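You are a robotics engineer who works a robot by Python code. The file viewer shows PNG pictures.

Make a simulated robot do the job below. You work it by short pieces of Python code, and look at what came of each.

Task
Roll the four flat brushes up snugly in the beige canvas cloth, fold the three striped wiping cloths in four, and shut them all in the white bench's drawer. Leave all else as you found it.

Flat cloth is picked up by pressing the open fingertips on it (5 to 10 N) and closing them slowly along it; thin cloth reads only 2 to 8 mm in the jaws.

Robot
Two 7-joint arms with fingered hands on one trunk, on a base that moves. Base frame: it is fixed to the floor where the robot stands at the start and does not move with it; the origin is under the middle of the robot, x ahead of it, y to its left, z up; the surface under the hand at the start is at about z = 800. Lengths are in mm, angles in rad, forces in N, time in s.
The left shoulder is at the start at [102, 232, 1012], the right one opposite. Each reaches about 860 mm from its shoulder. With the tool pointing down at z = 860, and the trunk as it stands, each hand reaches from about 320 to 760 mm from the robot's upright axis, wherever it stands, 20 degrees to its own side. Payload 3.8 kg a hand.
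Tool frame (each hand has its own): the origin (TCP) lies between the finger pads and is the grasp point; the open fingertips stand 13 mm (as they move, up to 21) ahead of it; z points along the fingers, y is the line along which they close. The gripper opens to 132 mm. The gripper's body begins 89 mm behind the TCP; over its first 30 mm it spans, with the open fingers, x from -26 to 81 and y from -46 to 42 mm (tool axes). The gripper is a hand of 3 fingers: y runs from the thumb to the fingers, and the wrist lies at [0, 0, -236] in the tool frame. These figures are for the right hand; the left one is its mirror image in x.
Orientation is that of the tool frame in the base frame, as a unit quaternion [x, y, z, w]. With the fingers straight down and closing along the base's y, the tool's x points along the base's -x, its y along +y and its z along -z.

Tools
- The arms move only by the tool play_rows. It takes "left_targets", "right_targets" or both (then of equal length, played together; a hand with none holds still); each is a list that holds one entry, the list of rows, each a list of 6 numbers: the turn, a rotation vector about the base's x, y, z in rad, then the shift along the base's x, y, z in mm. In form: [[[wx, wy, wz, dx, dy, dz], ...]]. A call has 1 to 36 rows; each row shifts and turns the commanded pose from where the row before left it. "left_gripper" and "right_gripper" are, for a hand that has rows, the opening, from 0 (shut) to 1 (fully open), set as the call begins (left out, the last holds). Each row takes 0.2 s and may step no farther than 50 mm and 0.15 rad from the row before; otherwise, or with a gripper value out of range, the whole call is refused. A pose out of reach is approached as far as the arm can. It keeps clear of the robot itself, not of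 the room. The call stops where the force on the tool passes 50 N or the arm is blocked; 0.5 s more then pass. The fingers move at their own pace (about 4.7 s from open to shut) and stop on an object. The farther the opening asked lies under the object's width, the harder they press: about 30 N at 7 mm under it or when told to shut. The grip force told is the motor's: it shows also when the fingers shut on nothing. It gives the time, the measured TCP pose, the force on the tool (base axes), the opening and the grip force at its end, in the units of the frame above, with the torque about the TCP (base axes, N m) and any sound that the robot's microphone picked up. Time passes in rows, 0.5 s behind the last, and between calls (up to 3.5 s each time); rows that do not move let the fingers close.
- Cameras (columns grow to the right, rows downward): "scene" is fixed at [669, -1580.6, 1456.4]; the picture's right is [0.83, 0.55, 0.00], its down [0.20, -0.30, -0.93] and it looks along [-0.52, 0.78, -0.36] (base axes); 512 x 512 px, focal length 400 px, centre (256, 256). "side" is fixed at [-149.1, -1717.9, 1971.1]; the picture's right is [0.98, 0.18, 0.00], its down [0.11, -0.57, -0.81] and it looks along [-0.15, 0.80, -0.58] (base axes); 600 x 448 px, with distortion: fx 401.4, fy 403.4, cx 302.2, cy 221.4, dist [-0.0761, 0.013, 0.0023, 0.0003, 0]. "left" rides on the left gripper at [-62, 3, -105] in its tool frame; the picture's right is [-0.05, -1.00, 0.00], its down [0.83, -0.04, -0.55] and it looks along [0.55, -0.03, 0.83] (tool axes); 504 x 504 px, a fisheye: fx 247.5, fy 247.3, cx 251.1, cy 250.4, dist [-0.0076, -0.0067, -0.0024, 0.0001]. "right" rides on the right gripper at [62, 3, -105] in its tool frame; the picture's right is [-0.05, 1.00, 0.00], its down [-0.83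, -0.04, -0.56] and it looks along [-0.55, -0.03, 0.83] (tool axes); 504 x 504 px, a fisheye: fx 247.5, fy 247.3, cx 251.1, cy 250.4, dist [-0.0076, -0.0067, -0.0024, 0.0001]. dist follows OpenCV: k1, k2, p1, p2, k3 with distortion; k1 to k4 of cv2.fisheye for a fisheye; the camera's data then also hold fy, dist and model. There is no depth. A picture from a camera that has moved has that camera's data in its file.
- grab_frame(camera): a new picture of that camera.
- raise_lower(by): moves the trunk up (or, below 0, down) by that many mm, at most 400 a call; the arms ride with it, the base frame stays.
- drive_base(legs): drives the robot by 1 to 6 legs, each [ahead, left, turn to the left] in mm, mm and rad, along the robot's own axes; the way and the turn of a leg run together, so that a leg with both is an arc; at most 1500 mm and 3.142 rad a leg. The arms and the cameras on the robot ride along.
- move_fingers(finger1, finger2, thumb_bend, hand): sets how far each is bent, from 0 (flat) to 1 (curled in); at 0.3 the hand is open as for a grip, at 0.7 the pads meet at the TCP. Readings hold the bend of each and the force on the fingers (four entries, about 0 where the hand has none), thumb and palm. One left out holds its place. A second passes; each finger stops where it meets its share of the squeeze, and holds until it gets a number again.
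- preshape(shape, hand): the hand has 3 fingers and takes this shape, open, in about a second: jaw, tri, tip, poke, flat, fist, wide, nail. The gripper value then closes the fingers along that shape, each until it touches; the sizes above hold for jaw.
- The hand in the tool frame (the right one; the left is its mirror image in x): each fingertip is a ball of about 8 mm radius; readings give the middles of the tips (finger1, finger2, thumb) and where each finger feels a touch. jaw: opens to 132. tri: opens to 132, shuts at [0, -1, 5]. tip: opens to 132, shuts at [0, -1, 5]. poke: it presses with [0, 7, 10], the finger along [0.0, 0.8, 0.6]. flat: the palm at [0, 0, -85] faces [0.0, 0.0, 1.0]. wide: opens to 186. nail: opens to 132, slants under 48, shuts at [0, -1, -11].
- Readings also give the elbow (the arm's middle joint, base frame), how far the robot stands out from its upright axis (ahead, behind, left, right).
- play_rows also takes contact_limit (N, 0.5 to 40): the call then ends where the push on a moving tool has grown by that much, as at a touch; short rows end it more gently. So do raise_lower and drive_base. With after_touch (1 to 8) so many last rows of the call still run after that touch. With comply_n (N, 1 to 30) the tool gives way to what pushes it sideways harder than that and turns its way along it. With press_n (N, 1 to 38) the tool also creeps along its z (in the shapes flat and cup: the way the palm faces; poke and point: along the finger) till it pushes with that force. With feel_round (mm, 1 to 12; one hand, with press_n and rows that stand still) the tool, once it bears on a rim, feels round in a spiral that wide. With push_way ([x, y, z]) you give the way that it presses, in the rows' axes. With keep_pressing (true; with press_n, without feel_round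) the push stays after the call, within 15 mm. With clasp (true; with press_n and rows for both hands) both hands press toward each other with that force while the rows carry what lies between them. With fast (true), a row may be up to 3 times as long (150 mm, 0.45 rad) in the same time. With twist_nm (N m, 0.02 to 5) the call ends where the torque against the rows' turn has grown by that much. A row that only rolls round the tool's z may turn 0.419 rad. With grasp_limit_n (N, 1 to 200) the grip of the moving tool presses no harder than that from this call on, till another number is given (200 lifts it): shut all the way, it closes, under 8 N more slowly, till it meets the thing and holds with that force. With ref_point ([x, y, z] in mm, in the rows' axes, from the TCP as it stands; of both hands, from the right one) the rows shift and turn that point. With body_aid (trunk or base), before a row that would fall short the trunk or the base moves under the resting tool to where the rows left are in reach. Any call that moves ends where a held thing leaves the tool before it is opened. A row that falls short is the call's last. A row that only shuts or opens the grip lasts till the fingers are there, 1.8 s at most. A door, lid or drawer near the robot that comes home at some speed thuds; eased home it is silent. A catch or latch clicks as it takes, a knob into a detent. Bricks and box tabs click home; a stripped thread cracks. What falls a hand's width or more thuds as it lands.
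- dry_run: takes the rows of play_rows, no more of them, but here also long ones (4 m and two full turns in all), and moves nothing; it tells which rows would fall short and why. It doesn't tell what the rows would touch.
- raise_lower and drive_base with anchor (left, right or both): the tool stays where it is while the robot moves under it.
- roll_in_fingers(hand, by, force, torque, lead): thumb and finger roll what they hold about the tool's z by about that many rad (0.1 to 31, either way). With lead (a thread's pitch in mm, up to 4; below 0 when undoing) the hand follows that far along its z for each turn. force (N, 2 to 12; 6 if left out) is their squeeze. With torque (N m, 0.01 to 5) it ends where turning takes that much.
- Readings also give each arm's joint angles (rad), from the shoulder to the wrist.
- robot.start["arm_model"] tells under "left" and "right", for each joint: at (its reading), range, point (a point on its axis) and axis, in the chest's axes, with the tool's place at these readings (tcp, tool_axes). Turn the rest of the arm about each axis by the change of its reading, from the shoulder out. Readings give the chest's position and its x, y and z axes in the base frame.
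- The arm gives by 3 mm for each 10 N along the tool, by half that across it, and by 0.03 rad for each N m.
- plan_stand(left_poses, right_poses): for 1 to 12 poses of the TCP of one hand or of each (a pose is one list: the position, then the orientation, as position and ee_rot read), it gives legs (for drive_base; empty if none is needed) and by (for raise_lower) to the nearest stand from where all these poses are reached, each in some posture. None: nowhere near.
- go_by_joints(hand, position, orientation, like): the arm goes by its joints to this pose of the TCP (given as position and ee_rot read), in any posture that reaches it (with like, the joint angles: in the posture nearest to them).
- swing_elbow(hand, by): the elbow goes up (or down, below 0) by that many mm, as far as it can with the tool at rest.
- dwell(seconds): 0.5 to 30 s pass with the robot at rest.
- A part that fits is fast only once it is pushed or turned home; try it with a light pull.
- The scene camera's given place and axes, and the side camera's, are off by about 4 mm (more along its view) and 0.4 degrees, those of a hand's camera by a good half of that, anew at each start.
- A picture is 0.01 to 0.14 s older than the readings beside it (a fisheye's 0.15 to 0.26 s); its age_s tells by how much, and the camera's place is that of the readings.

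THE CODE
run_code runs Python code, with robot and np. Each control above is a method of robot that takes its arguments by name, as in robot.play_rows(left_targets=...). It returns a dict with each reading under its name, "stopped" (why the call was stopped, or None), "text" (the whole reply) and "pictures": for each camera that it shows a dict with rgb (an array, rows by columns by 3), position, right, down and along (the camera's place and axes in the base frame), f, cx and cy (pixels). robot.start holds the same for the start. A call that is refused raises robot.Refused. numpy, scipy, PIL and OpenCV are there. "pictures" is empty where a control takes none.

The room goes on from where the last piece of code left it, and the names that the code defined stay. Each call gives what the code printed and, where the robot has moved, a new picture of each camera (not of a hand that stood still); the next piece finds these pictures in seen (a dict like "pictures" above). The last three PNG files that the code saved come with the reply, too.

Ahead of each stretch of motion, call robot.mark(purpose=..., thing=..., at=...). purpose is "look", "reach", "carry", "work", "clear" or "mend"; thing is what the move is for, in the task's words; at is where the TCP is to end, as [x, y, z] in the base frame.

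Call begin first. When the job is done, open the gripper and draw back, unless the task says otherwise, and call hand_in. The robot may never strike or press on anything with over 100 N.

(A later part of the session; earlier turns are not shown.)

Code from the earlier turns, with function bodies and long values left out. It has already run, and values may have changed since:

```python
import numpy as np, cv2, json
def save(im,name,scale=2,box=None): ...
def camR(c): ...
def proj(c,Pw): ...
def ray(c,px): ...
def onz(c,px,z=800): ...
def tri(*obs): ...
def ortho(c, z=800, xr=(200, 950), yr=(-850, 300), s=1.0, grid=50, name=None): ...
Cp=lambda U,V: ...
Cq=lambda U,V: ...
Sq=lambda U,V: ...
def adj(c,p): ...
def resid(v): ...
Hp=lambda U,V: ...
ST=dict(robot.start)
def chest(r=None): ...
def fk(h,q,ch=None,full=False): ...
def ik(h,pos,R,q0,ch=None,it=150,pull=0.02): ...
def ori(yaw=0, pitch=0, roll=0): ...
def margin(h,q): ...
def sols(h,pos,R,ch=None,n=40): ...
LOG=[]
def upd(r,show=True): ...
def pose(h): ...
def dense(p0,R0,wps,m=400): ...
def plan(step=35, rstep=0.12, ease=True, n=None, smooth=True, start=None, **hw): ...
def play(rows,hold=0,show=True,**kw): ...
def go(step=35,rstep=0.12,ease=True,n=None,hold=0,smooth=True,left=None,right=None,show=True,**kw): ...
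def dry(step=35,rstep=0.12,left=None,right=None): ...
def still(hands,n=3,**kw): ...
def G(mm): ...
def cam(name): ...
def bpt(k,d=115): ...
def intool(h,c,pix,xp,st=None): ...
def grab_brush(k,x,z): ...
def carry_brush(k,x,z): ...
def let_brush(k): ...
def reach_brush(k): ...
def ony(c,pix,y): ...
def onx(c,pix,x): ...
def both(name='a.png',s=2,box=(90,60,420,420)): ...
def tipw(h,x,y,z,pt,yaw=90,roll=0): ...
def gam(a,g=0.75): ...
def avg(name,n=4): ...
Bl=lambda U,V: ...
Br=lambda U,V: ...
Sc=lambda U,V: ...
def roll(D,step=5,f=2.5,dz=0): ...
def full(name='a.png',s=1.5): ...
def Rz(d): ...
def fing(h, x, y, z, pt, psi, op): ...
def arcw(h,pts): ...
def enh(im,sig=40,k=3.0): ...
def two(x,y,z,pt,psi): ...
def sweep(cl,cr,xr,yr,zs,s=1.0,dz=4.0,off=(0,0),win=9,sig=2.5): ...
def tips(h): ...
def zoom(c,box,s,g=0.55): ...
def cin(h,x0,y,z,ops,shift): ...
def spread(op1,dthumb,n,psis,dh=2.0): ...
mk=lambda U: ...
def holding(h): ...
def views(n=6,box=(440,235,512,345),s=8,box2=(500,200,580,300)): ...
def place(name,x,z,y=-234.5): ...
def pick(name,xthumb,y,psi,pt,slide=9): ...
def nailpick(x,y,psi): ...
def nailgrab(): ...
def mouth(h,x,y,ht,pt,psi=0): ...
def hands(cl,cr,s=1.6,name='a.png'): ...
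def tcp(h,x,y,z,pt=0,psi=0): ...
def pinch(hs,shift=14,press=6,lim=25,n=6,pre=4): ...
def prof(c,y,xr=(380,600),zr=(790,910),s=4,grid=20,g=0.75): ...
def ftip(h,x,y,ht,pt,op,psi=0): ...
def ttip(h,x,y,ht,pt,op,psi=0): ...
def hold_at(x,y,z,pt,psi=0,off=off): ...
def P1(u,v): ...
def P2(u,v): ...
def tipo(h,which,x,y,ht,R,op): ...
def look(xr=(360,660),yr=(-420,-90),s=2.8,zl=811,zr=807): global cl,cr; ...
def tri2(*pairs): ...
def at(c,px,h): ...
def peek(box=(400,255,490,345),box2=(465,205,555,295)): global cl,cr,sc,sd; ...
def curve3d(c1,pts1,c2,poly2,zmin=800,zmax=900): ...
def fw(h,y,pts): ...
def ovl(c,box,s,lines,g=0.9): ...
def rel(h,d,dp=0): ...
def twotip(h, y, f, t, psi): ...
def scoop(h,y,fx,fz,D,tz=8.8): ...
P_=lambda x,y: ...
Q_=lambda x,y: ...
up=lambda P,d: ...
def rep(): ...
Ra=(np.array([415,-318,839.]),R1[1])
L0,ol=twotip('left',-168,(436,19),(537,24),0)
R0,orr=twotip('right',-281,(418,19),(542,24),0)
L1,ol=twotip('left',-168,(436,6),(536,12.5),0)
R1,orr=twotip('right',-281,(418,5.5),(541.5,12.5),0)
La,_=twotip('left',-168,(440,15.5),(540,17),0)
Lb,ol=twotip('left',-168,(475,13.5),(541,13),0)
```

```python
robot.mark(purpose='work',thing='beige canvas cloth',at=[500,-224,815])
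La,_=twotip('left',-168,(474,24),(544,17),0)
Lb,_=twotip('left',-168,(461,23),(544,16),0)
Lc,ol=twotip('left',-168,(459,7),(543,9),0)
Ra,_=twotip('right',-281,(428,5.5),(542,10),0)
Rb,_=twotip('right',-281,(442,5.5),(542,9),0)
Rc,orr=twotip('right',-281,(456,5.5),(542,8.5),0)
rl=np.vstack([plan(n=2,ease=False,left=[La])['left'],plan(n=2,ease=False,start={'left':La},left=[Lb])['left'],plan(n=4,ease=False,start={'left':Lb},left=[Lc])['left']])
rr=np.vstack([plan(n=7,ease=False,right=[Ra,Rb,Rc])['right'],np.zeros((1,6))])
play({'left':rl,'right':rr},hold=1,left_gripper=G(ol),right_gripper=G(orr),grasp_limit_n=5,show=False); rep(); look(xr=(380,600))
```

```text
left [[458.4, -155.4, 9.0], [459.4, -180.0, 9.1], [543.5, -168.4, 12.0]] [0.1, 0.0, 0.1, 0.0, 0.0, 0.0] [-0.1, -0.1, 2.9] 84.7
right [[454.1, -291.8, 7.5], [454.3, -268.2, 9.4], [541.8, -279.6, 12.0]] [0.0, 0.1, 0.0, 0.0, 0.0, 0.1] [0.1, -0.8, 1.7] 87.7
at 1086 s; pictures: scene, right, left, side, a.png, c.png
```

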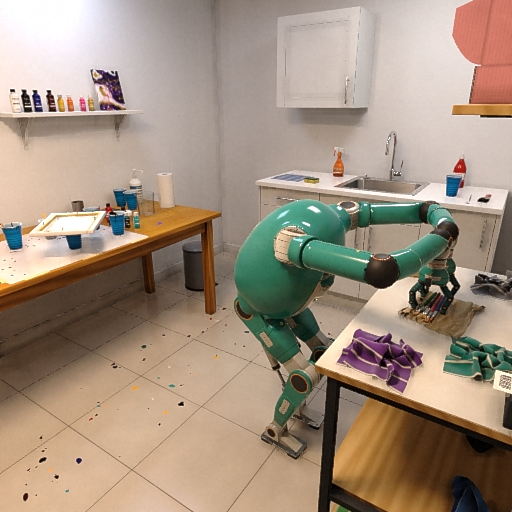

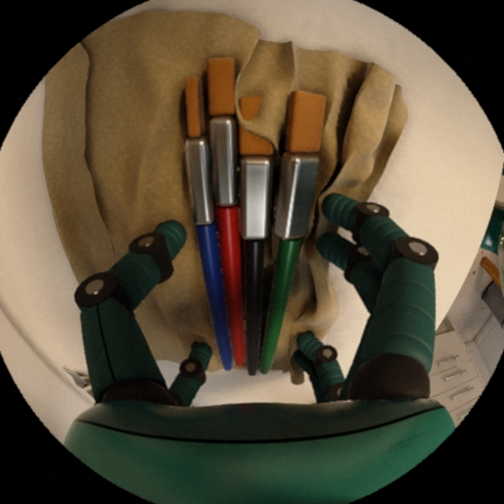

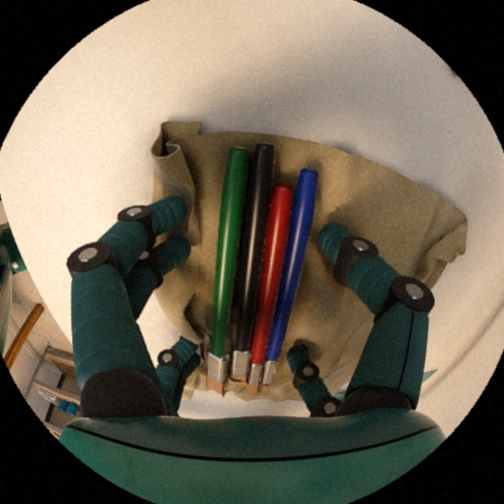

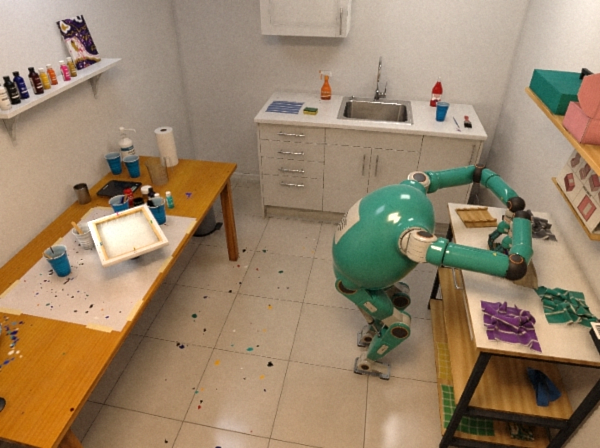

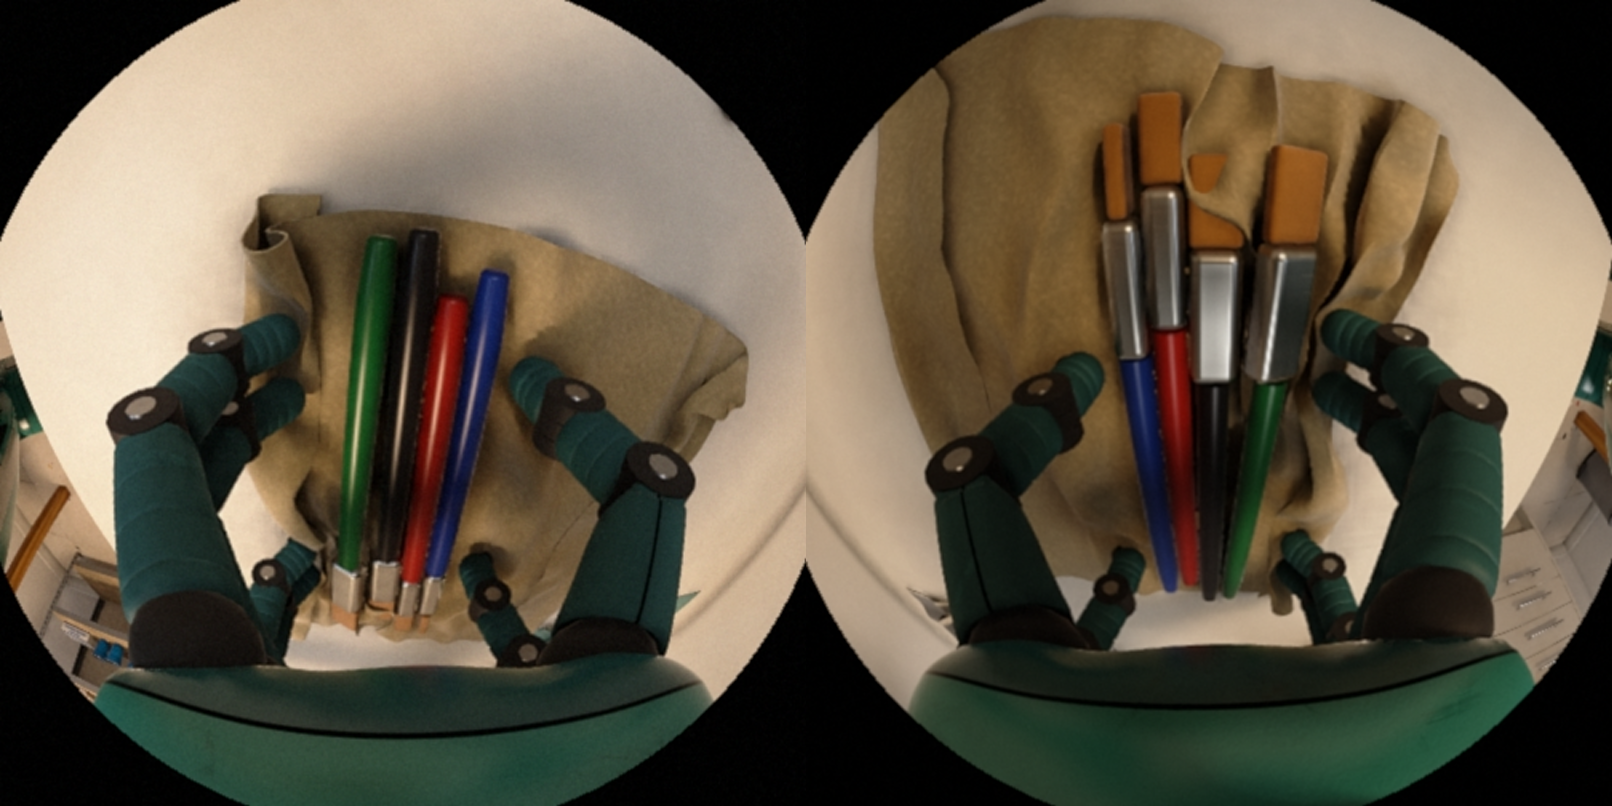

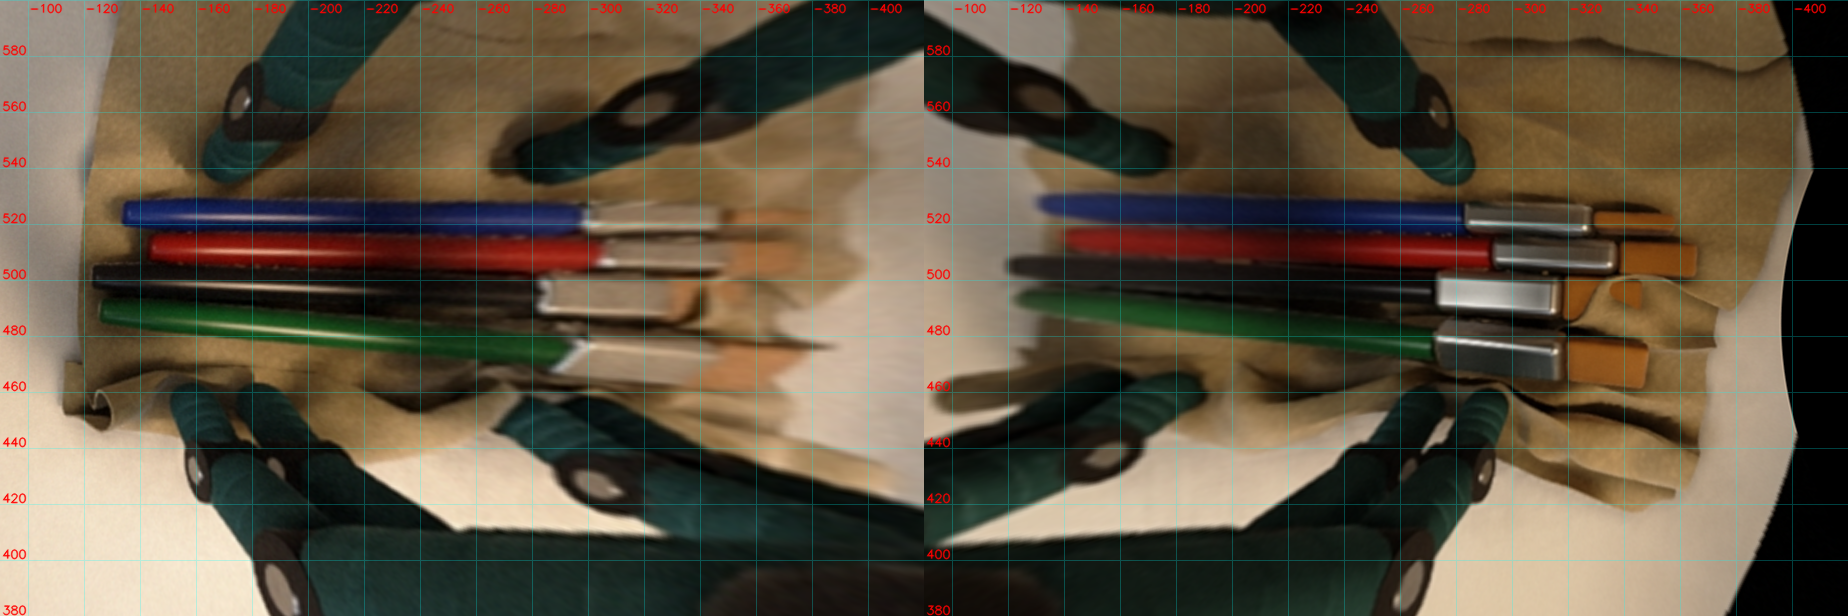

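```python
L=[twotip('left',-168,(473,6),(541,10),0)[0],twotip('left',-168,(480,13),(540,10),0)[0]]; Lc,ol=twotip('left',-168,(489,17),(540,10),0)
R=[twotip('right',-281,(465,5),(539,10),0)[0],twotip('right',-281,(472,12),(538,10),0)[0]]; Rc,orr=twotip('right',-281,(482,16),(537,10),0)
print(ol,orr)
go(left=L+[Lc],right=R+[Rc],n=6,ease=False,hold=1,left_gripper=G(ol),right_gripper=G(orr),grasp_limit_n=5,show=False); rep(); print(ST['stopped'],ST['left_opening'],ST['right_opening'],ST['left_grasp_force'],ST['right_grasp_force']); look(xr=(380,600))
```

```text
34.67815070493501 38.52630477449222
left [[490.3, -156.3, 16.3], [490.0, -180.5, 16.3], [537.1, -168.0, 11.4]] [0.1, 0.4, 0.1, 0.0, 0.8, 0.0] [-1.0, 0.2, 1.7] 47.2
right [[481.2, -293.3, 15.2], [483.3, -269.6, 14.8], [535.6, -280.5, 9.8]] [0.0, 0.1, 0.1, 0.0, 2.2, 0.0] [-0.3, -1.0, 0.5] 53.6
None 32.0 37.6 1.4 1.4
at 1088 s; pictures: scene, right, left, side, a.png, c.png
```

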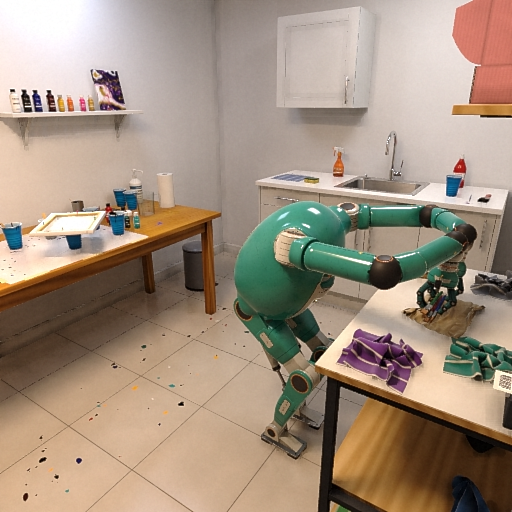

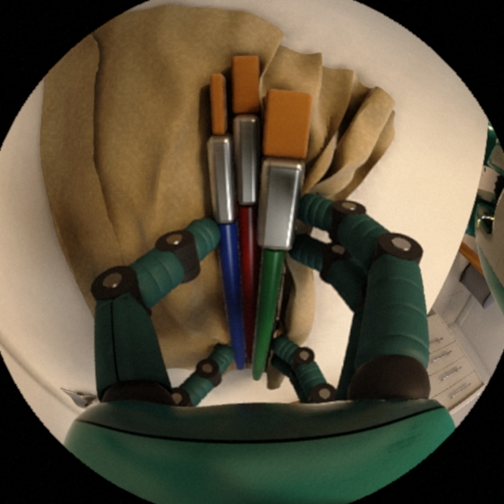

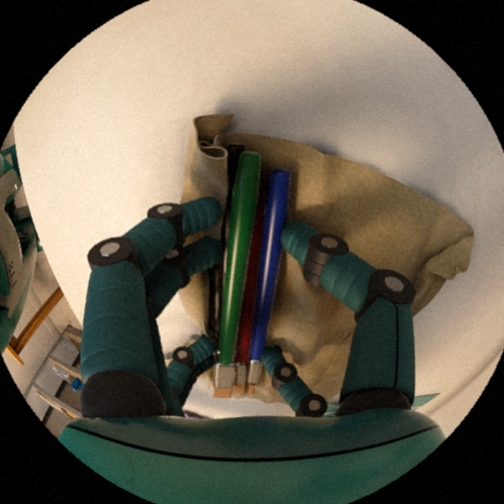

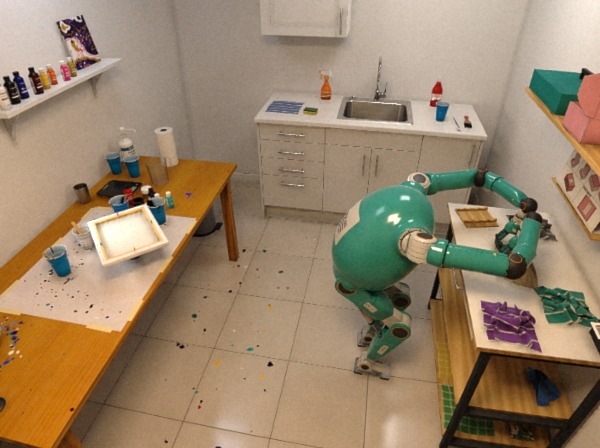

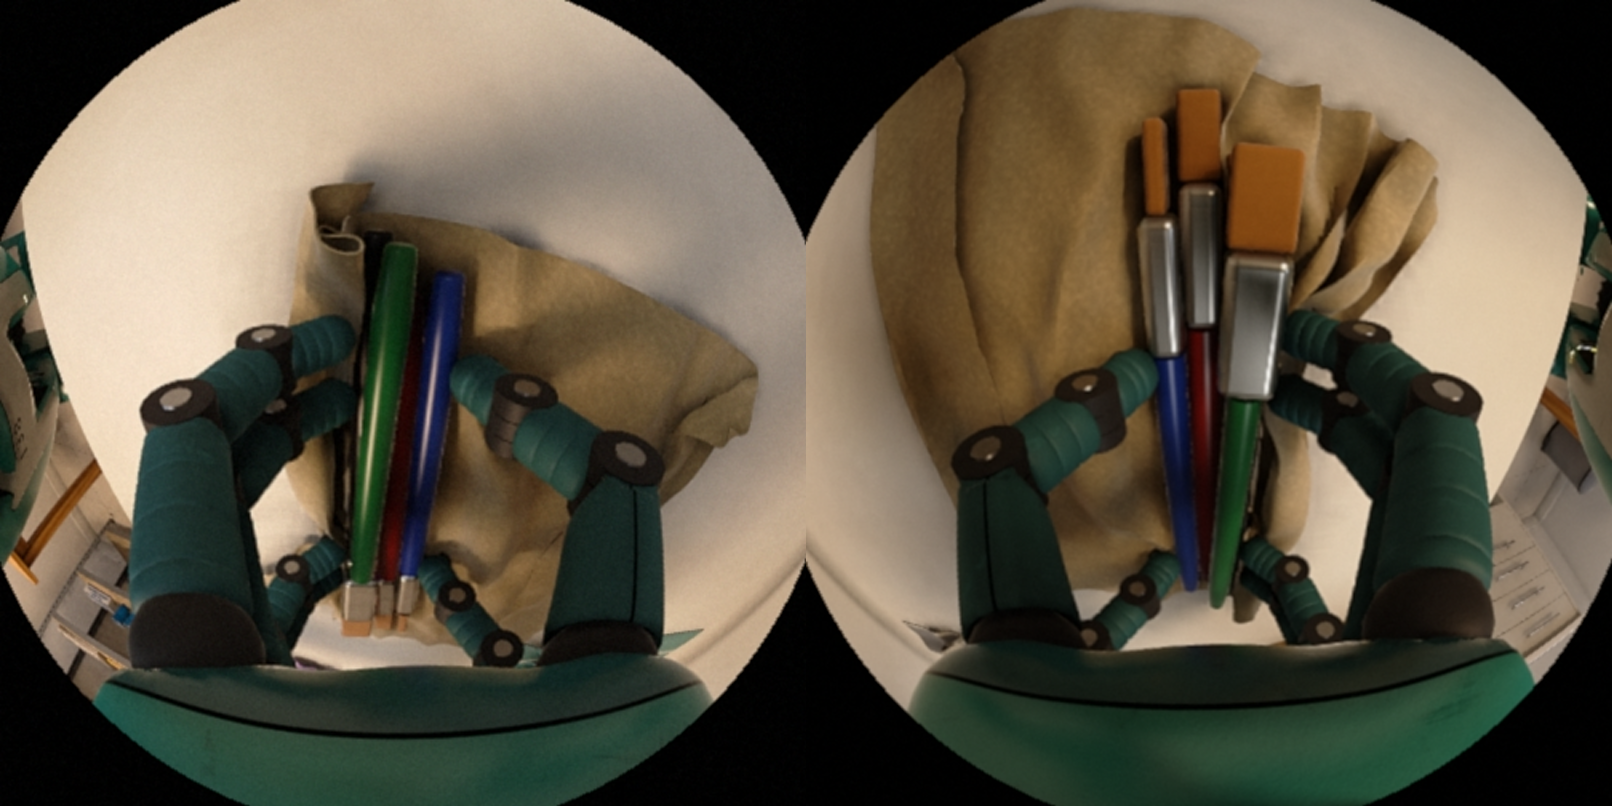

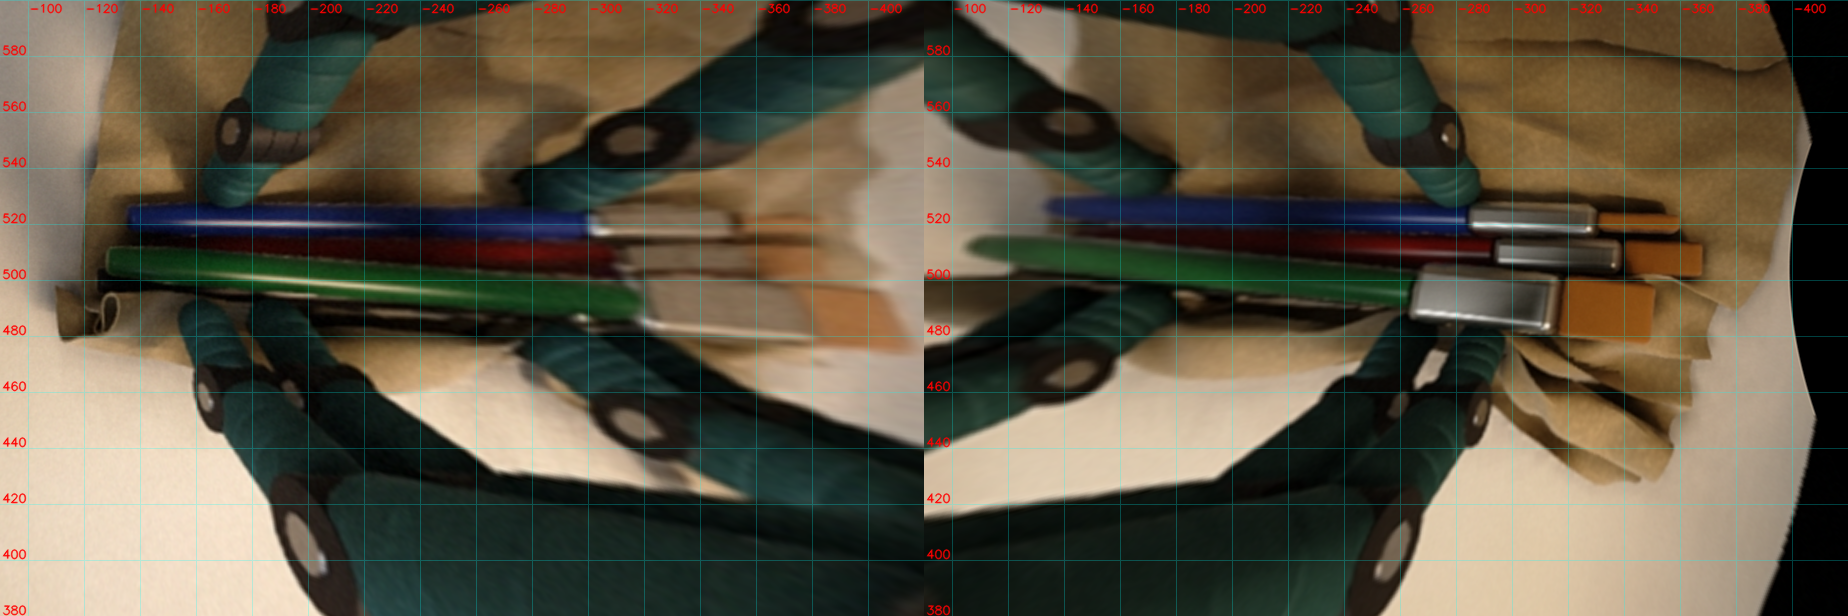

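```python
robot.mark(purpose='mend',thing='beige canvas cloth',at=[488,-224,813])
L=[twotip('left',-168,(484,10),(539,8),0)[0],twotip('left',-168,(474,6),(539,6),0)[0]]; Lc,ol=twotip('left',-168,(438,5.5),(539,5.5),0)
R=[twotip('right',-281,(477,9),(537,7),0)[0],twotip('right',-281,(468,5),(537,5),0)[0]]; Rc,orr=twotip('right',-281,(428,4.5),(537,4.5),0)
print(ol,orr)
go(left=L+[Lc],right=R+[Rc],n=10,ease=False,hold=1,left_gripper=G(ol),right_gripper=G(orr),grasp_limit_n=25,show=False); rep(); look(xr=(380,600))
```

```text
84.2 92.2
left [[449.6, -155.8, 9.0], [451.8, -180.0, 8.3], [532.2, -167.7, 9.8]] [0.1, 0.1, 0.1, 0.0, 0.0, 0.1] [0.8, -0.1, 9.9] 81.5
right [[429.6, -292.9, 6.6], [431.1, -270.1, 7.2], [539.3, -281.6, 8.6]] [0.6, 0.1, 0.0, 0.1, 0.0, 0.0] [1.5, -1.0, 6.4] 109.0
at 1091 s; pictures: scene, right, left, side, a.png, c.png
```

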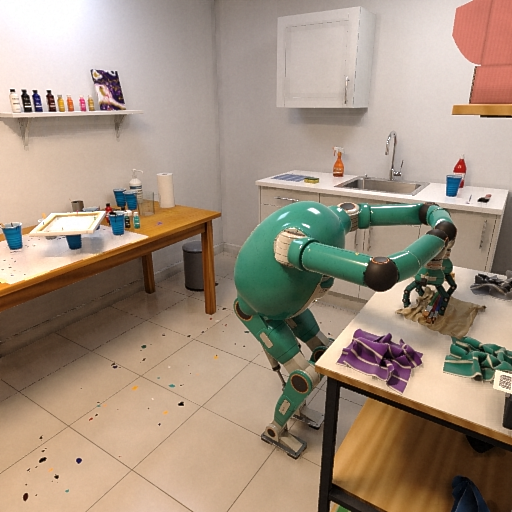

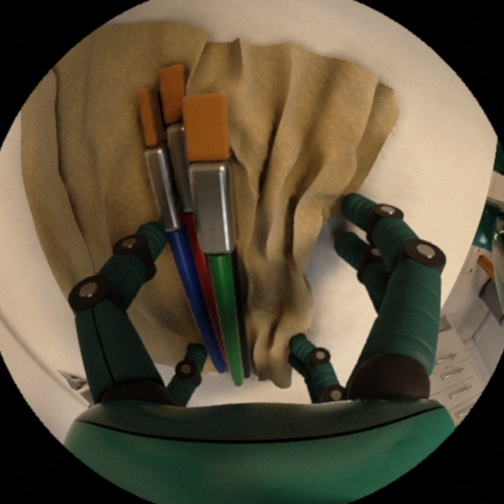

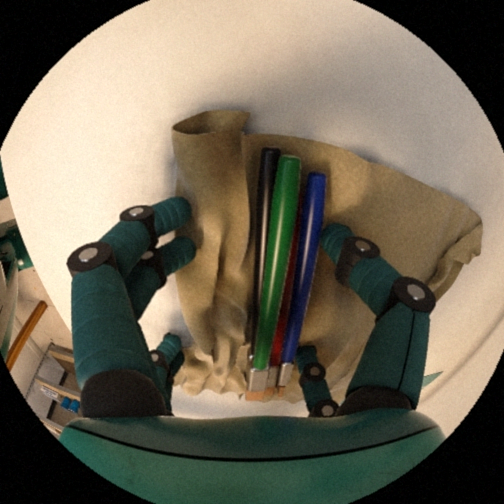

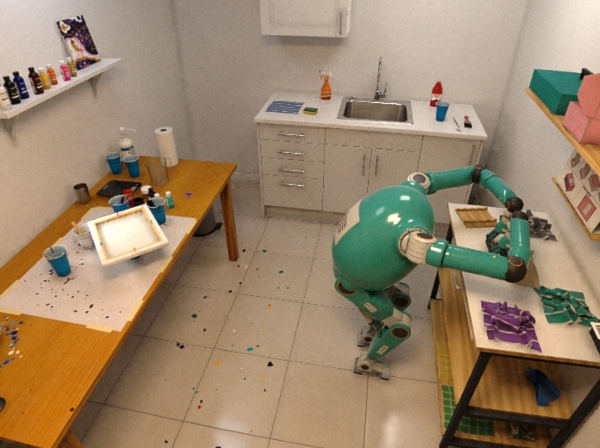

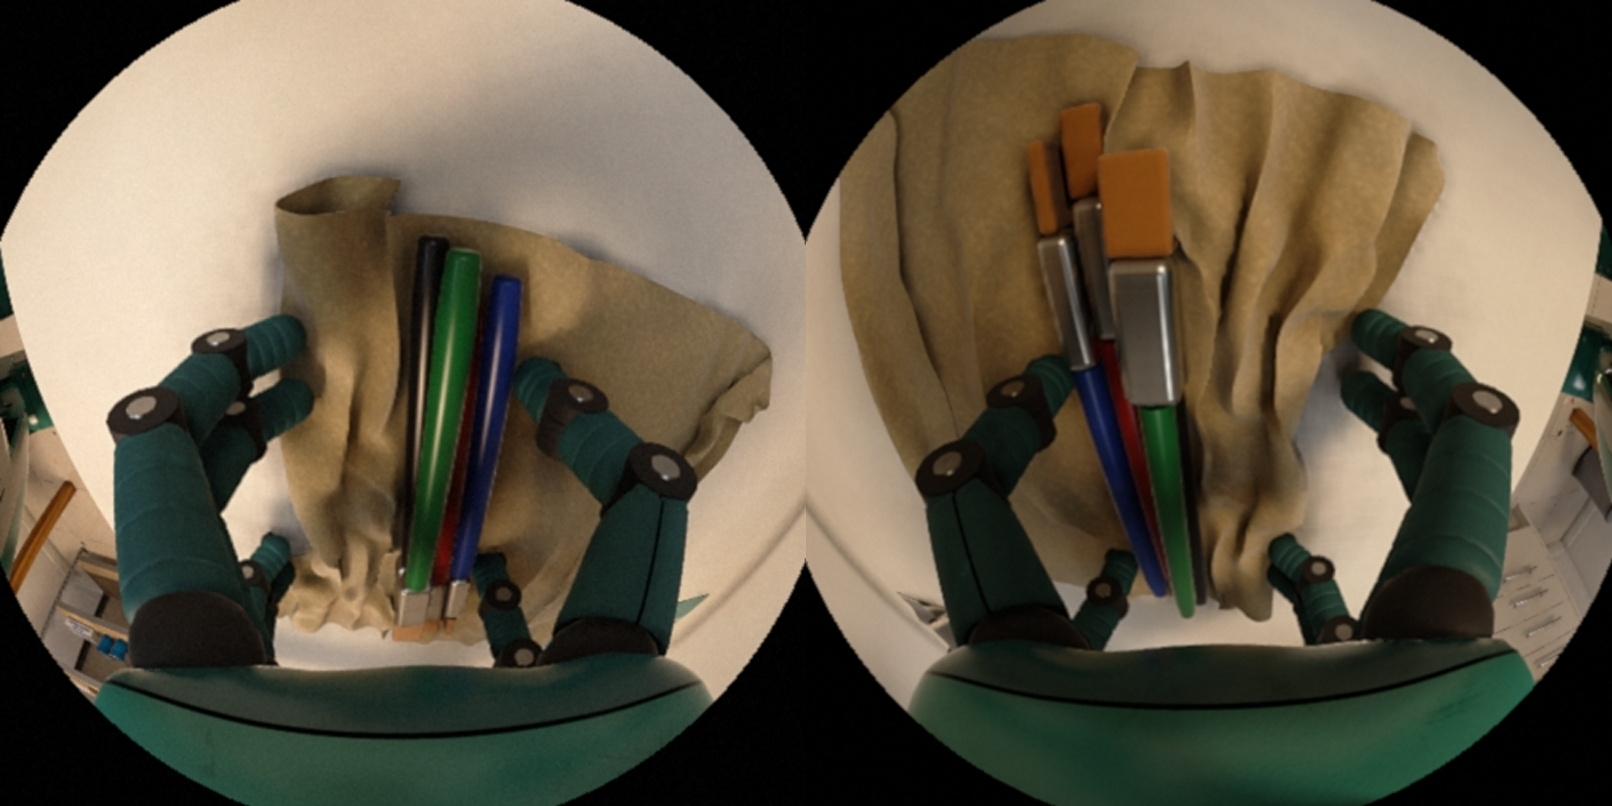

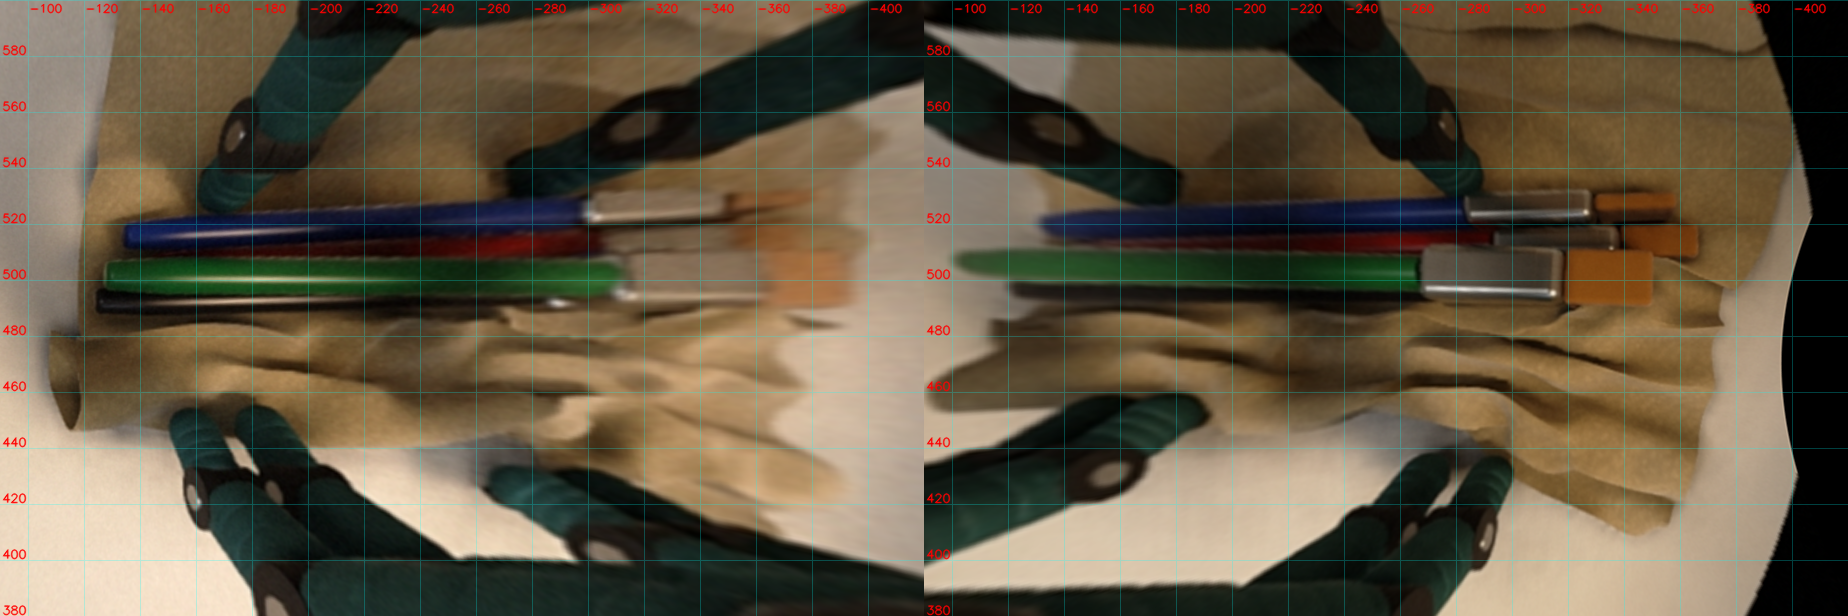

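```python
Lc,ol=twotip('left',-168,(432,8.5),(534,8.5),0)
La,_=twotip('left',-168,(446,9.2),(534,9.5),0)
go(left=[La,Lc],n=5,ease=False,hold=2,left_gripper=G(ol),show=False); rep(); look(xr=(380,600))
```

```text
left [[438.7, -155.7, 8.7], [438.9, -179.6, 9.1], [524.0, -168.2, 9.3]] [0.0, 0.0, 0.0, 0.0, 0.1, 0.0] [-0.8, 0.0, 10.6] 85.2
right [[428.2, -292.8, 7.2], [429.6, -269.0, 7.2], [538.4, -281.4, 8.1]] [0.9, 0.0, 0.0, 0.0, 0.1, 0.0] [0.0, 0.0, 6.0] 109.5
at 1094 s; pictures: scene, left, side, a.png, c.png
```

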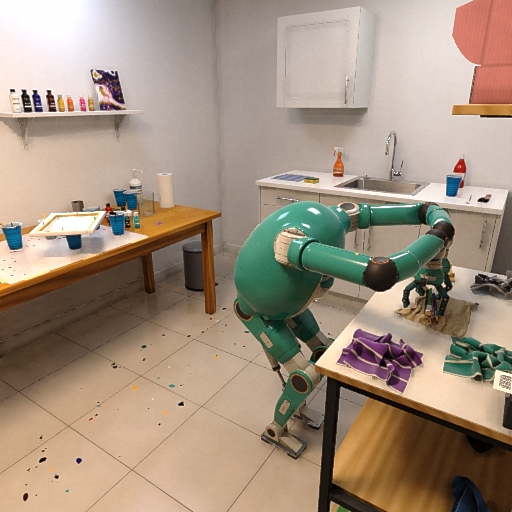

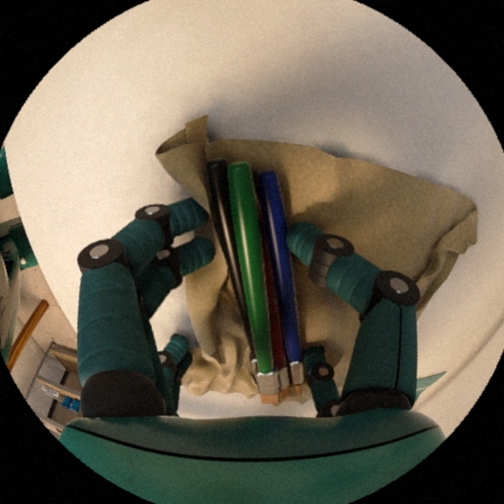

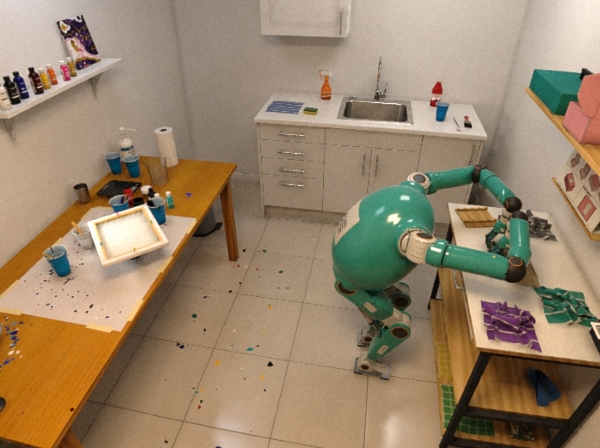

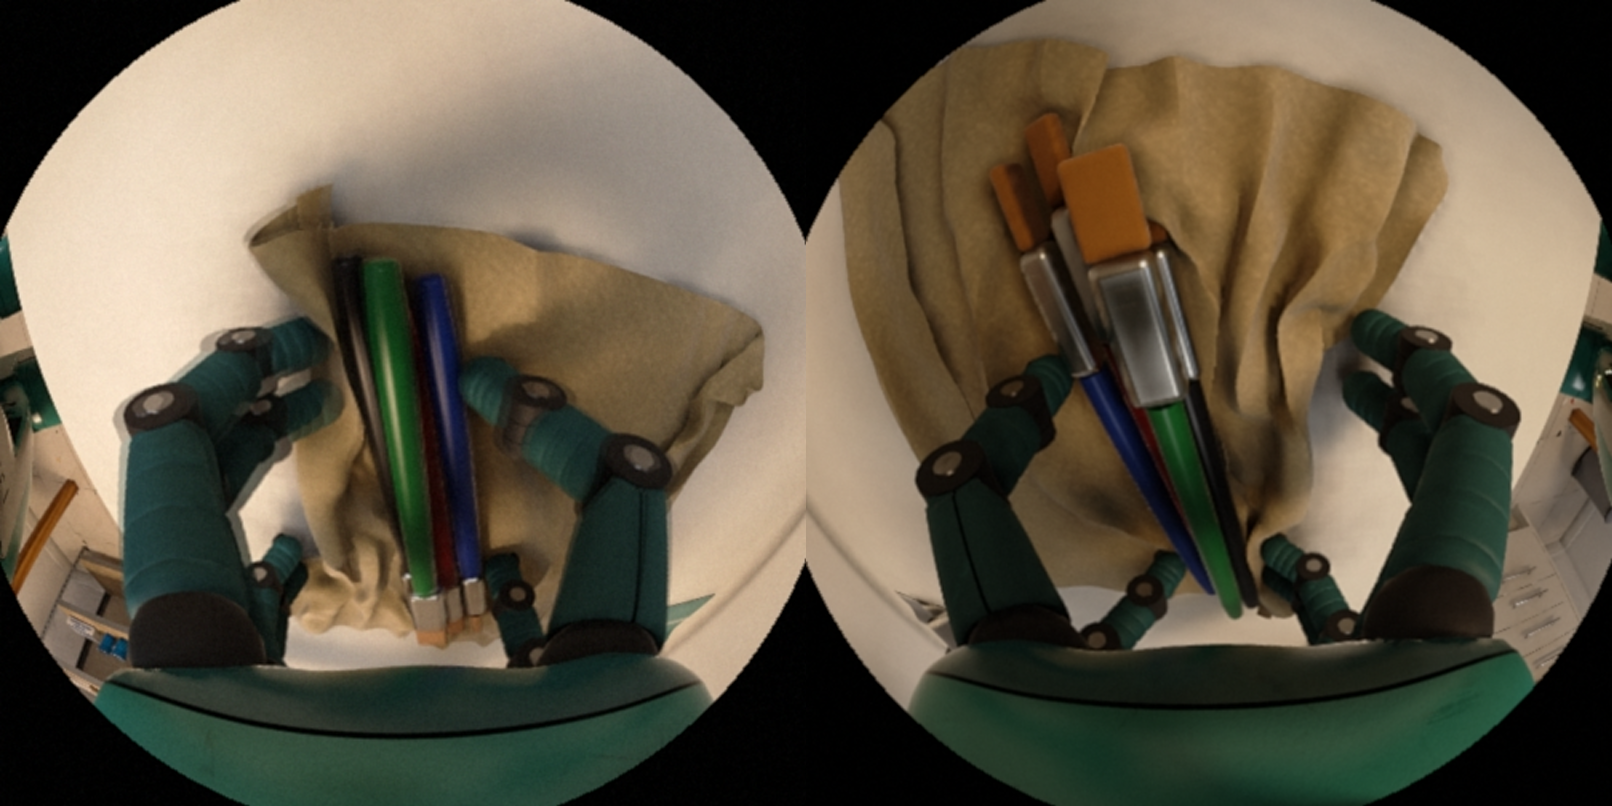

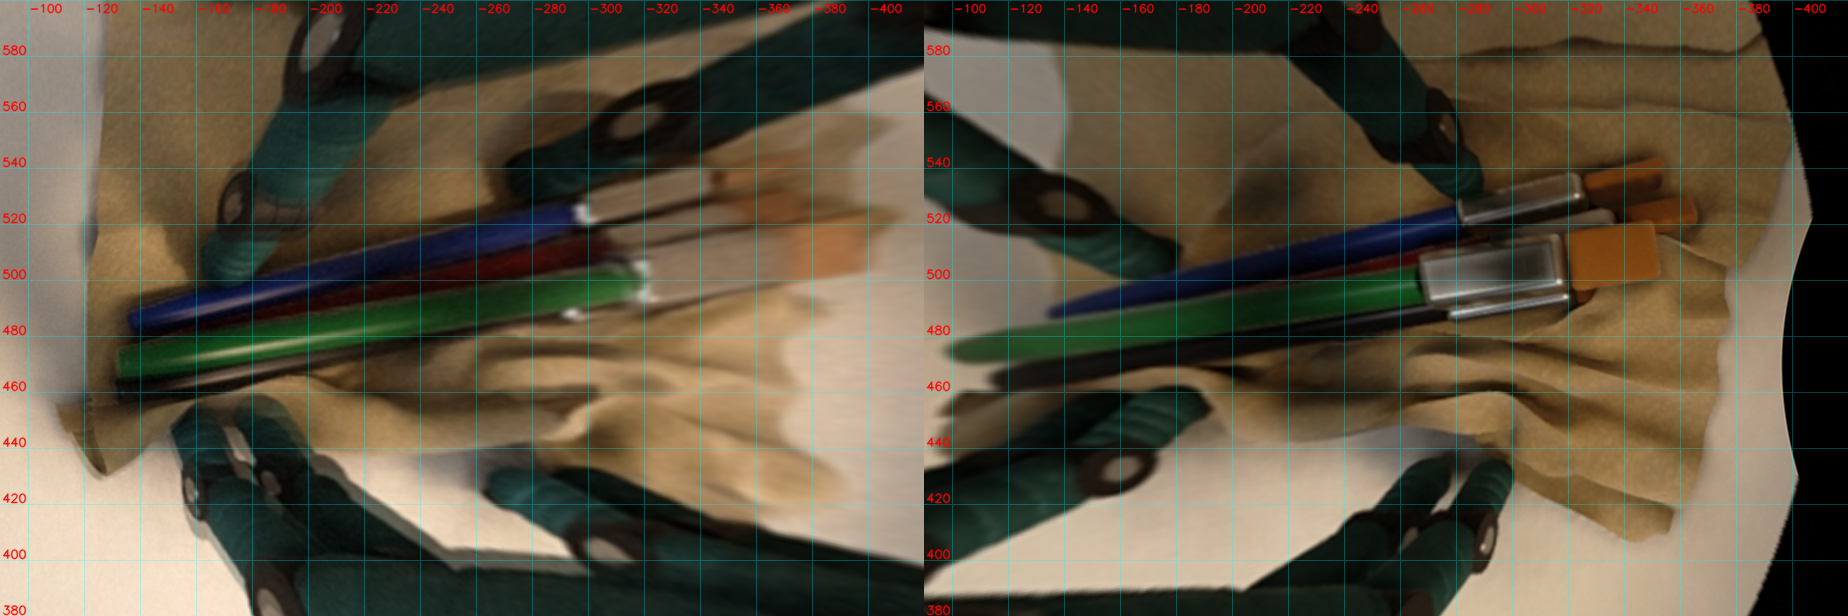

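```python
print({k:ST[k] for k in ST if k.startswith('left_') and 'joint' not in k})
r=upd(robot.dwell(seconds=0.5),False)
print({k:r[k] for k in r if k.startswith('left_') and 'joint' not in k}); rep()
print(LOG[-3].get('left_still pressing with'),LOG[-3]['left_opening'],LOG[-3]['left_grasp_force'],LOG[-3].get('left_touch'))
look(xr=(380,600))
```

```text
{'left_position': [480.1, -168.0, 820.2], 'left_ee_rot': [0.708, -0.706, -0.002, 0.002], 'left_force': [-0.8, 0.0, 10.6], 'left_wrist_torque': [0.02, 0.06, 0.0], 'left_opening': 80.6, 'left_grasp_force': 18.1, 'left_shape': 'jaw', 'left_bend': [0.47, 0.48, 0.46], 'left_finger forces': [0.0, 0.0, 0.0, 0.0, 0.1, 0.0], 'left_fingertips': [[-12.4, 44.3, 5.2], [11.5, 44.2, 4.8], [0.3, -40.9, 4.1]], 'left_elbow': [385.1, 114.2, 1036.9], 'left_mean force': [0.65, 0.26, 10.42], 'left_touch': [None, [12.5, 16.8, 9.6], [-0.1, -16.0, 6.9]], 'left_still pressing with': 8}
{'left_position': [478.9, -168.0, 819.9], 'left_ee_rot': [0.708, -0.706, -0.004, 0.004], 'left_force': [-2.4, 0.3, 10.7], 'left_mean force': [-2.27, 0.09, 10.85], 'left_wrist_torque': [0.04, 0.1, 0.01], 'left_opening': 40.3, 'left_grasp_force': 0.7, 'left_shape': 'jaw', 'left_bend': [0.57, 0.58, 0.59], 'left_finger forces': [0.0, 0.0, 0.0, 0.0, 1.8, 0.0], 'left_fingertips': [[-11.3, 30.4, 4.5], [12.8, 28.0, 4.8], [0.1, -25.8, 3.5]], 'left_touch': [None, None, [1.8, -25.6, 12.1]], 'left_elbow': [385.0, 114.1, 1036.0]}
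left [[451.4, -156.8, 9.1], [453.9, -180.9, 8.8], [507.7, -168.0, 9.5]] [0.0, 0.0, 0.0, 0.0, 1.8, 0.0] [-2.4, 0.3, 10.7] 55.0
right [[427.9, -292.9, 7.2], [429.3, -269.1, 7.2], [538.1, -281.5, 8.3]] [0.1, 0.0, 0.0, 0.0, 0.1, 0.0] [-0.6, -0.2, 5.9] 109.5
None 64.3 1.0 None
at 1094 s; pictures: scene, side, a.png, c.png
```

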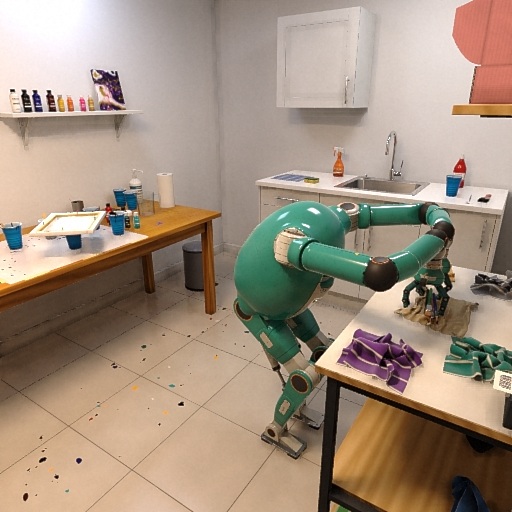

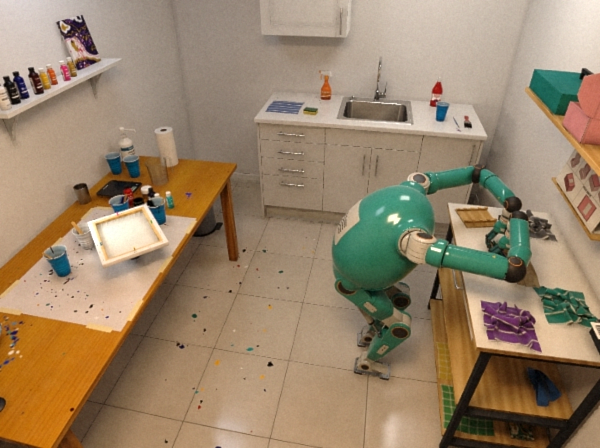

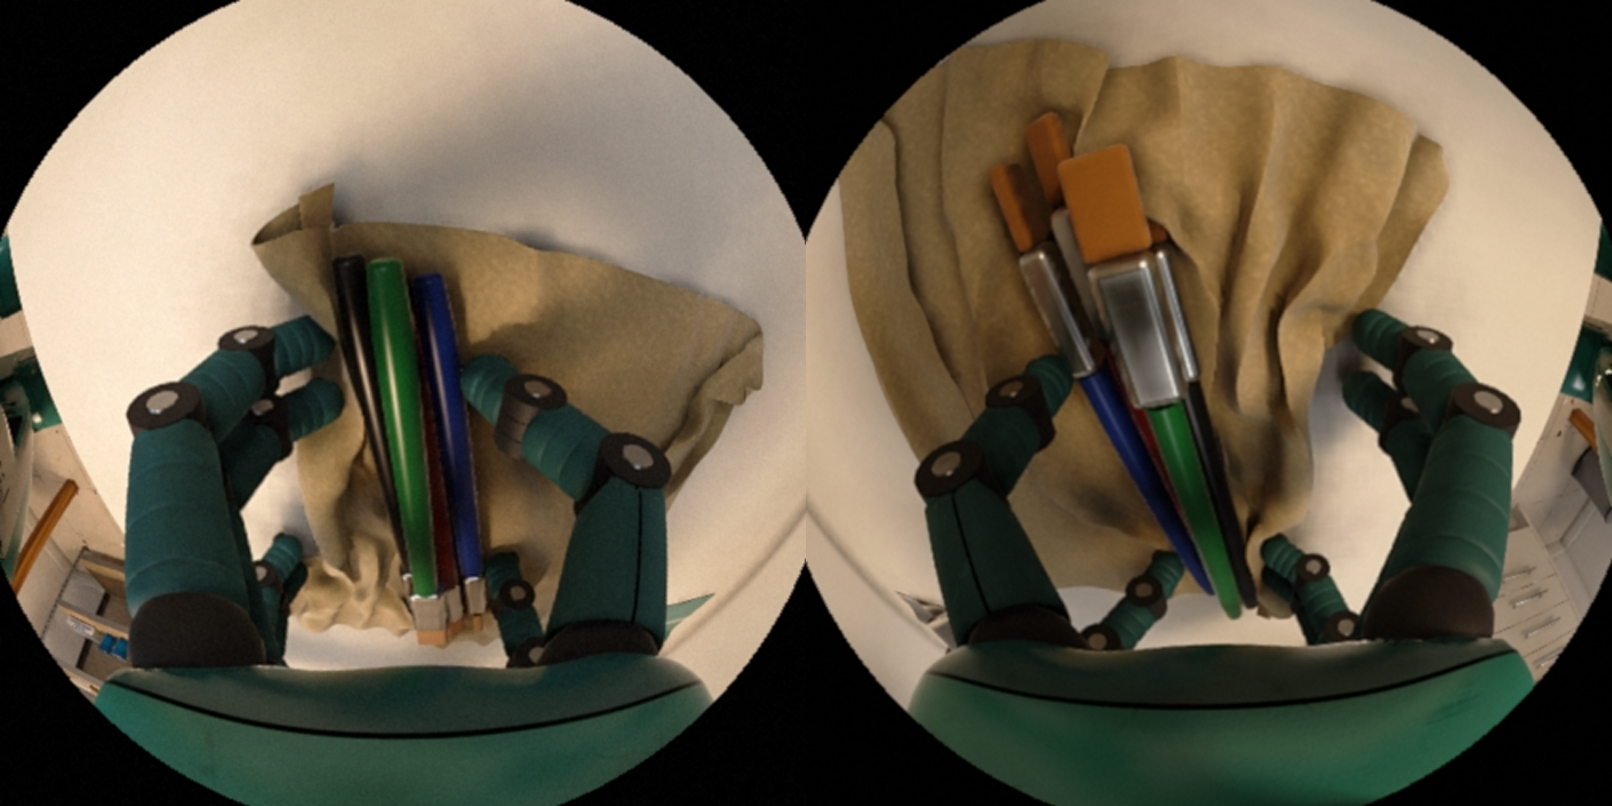

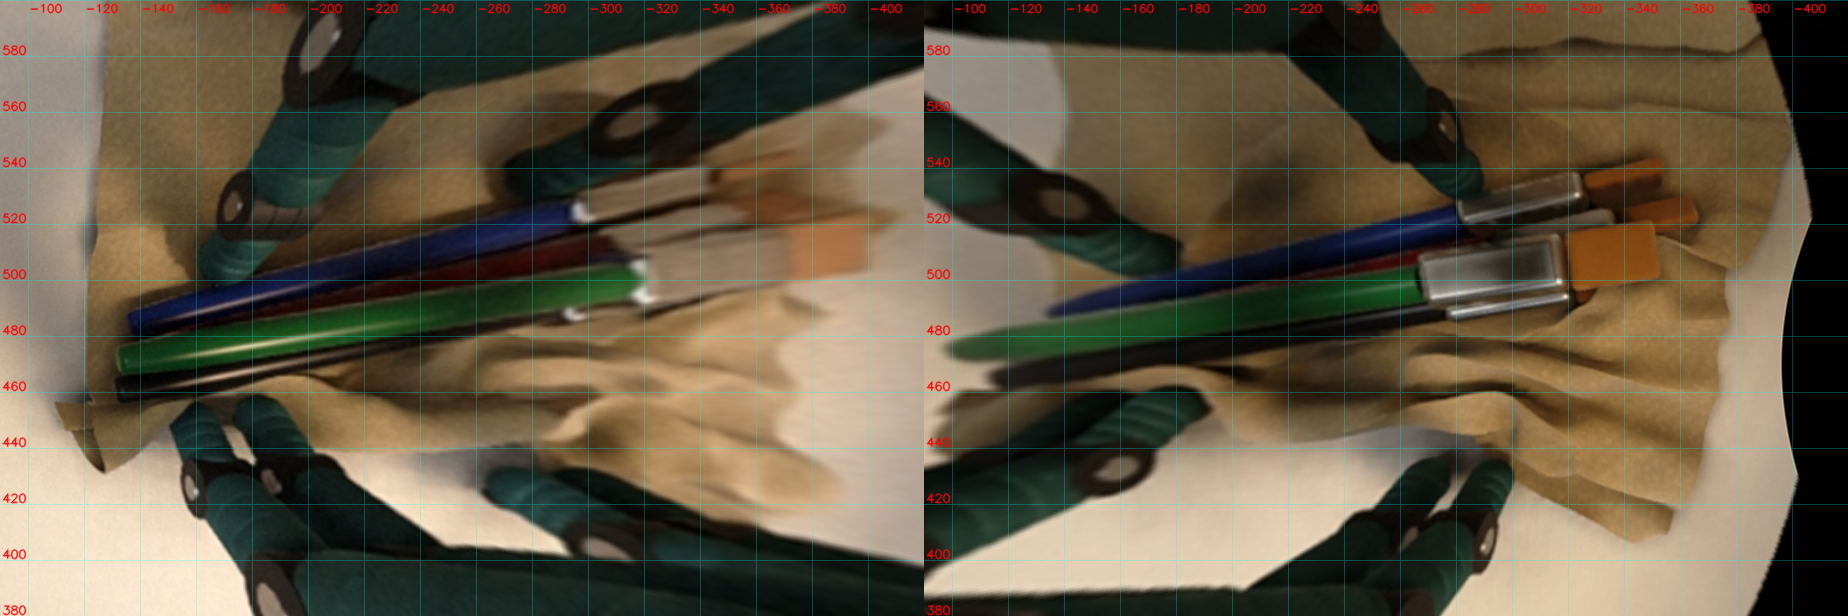

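```python
r=np.zeros((2,6)); r[:,5]=1.1
play({'left':r},hold=1,show=False); rep()
upd(robot.move_fingers(finger1=0.44,finger2=0.44,hand='left'),False); rep(); print(ST['left_bend'])
look(xr=(380,660))
```

```text
left [[451.7, -156.7, 9.5], [454.2, -180.8, 9.1], [508.2, -167.3, 9.4]] [0.0, 0.0, 0.1, 0.0, 0.8, 0.1] [-1.9, -0.1, 6.5] 55.3
right [[428.1, -292.9, 7.1], [429.5, -269.1, 7.1], [538.3, -281.5, 8.2]] [0.6, 0.0, 0.0, 0.0, 0.0, 0.1] [-0.6, -0.3, 5.7] 109.5
left [[431.5, -155.7, 8.2], [432.4, -179.3, 8.5], [508.8, -167.0, 9.1]] [0.0, 0.0, 0.0, 0.0, 1.7, 0.0] [0.2, -0.8, 4.7] 76.8
right [[428.2, -292.8, 7.1], [429.6, -269.0, 7.1], [538.4, -281.4, 8.0]] [0.0, 0.0, 0.0, 0.0, 0.1, 0.0] [-1.1, -0.4, 7.0] 109.5
[0.44, 0.44, 0.58]
at 1096 s; pictures: scene, left, side, a.png, c.png
```

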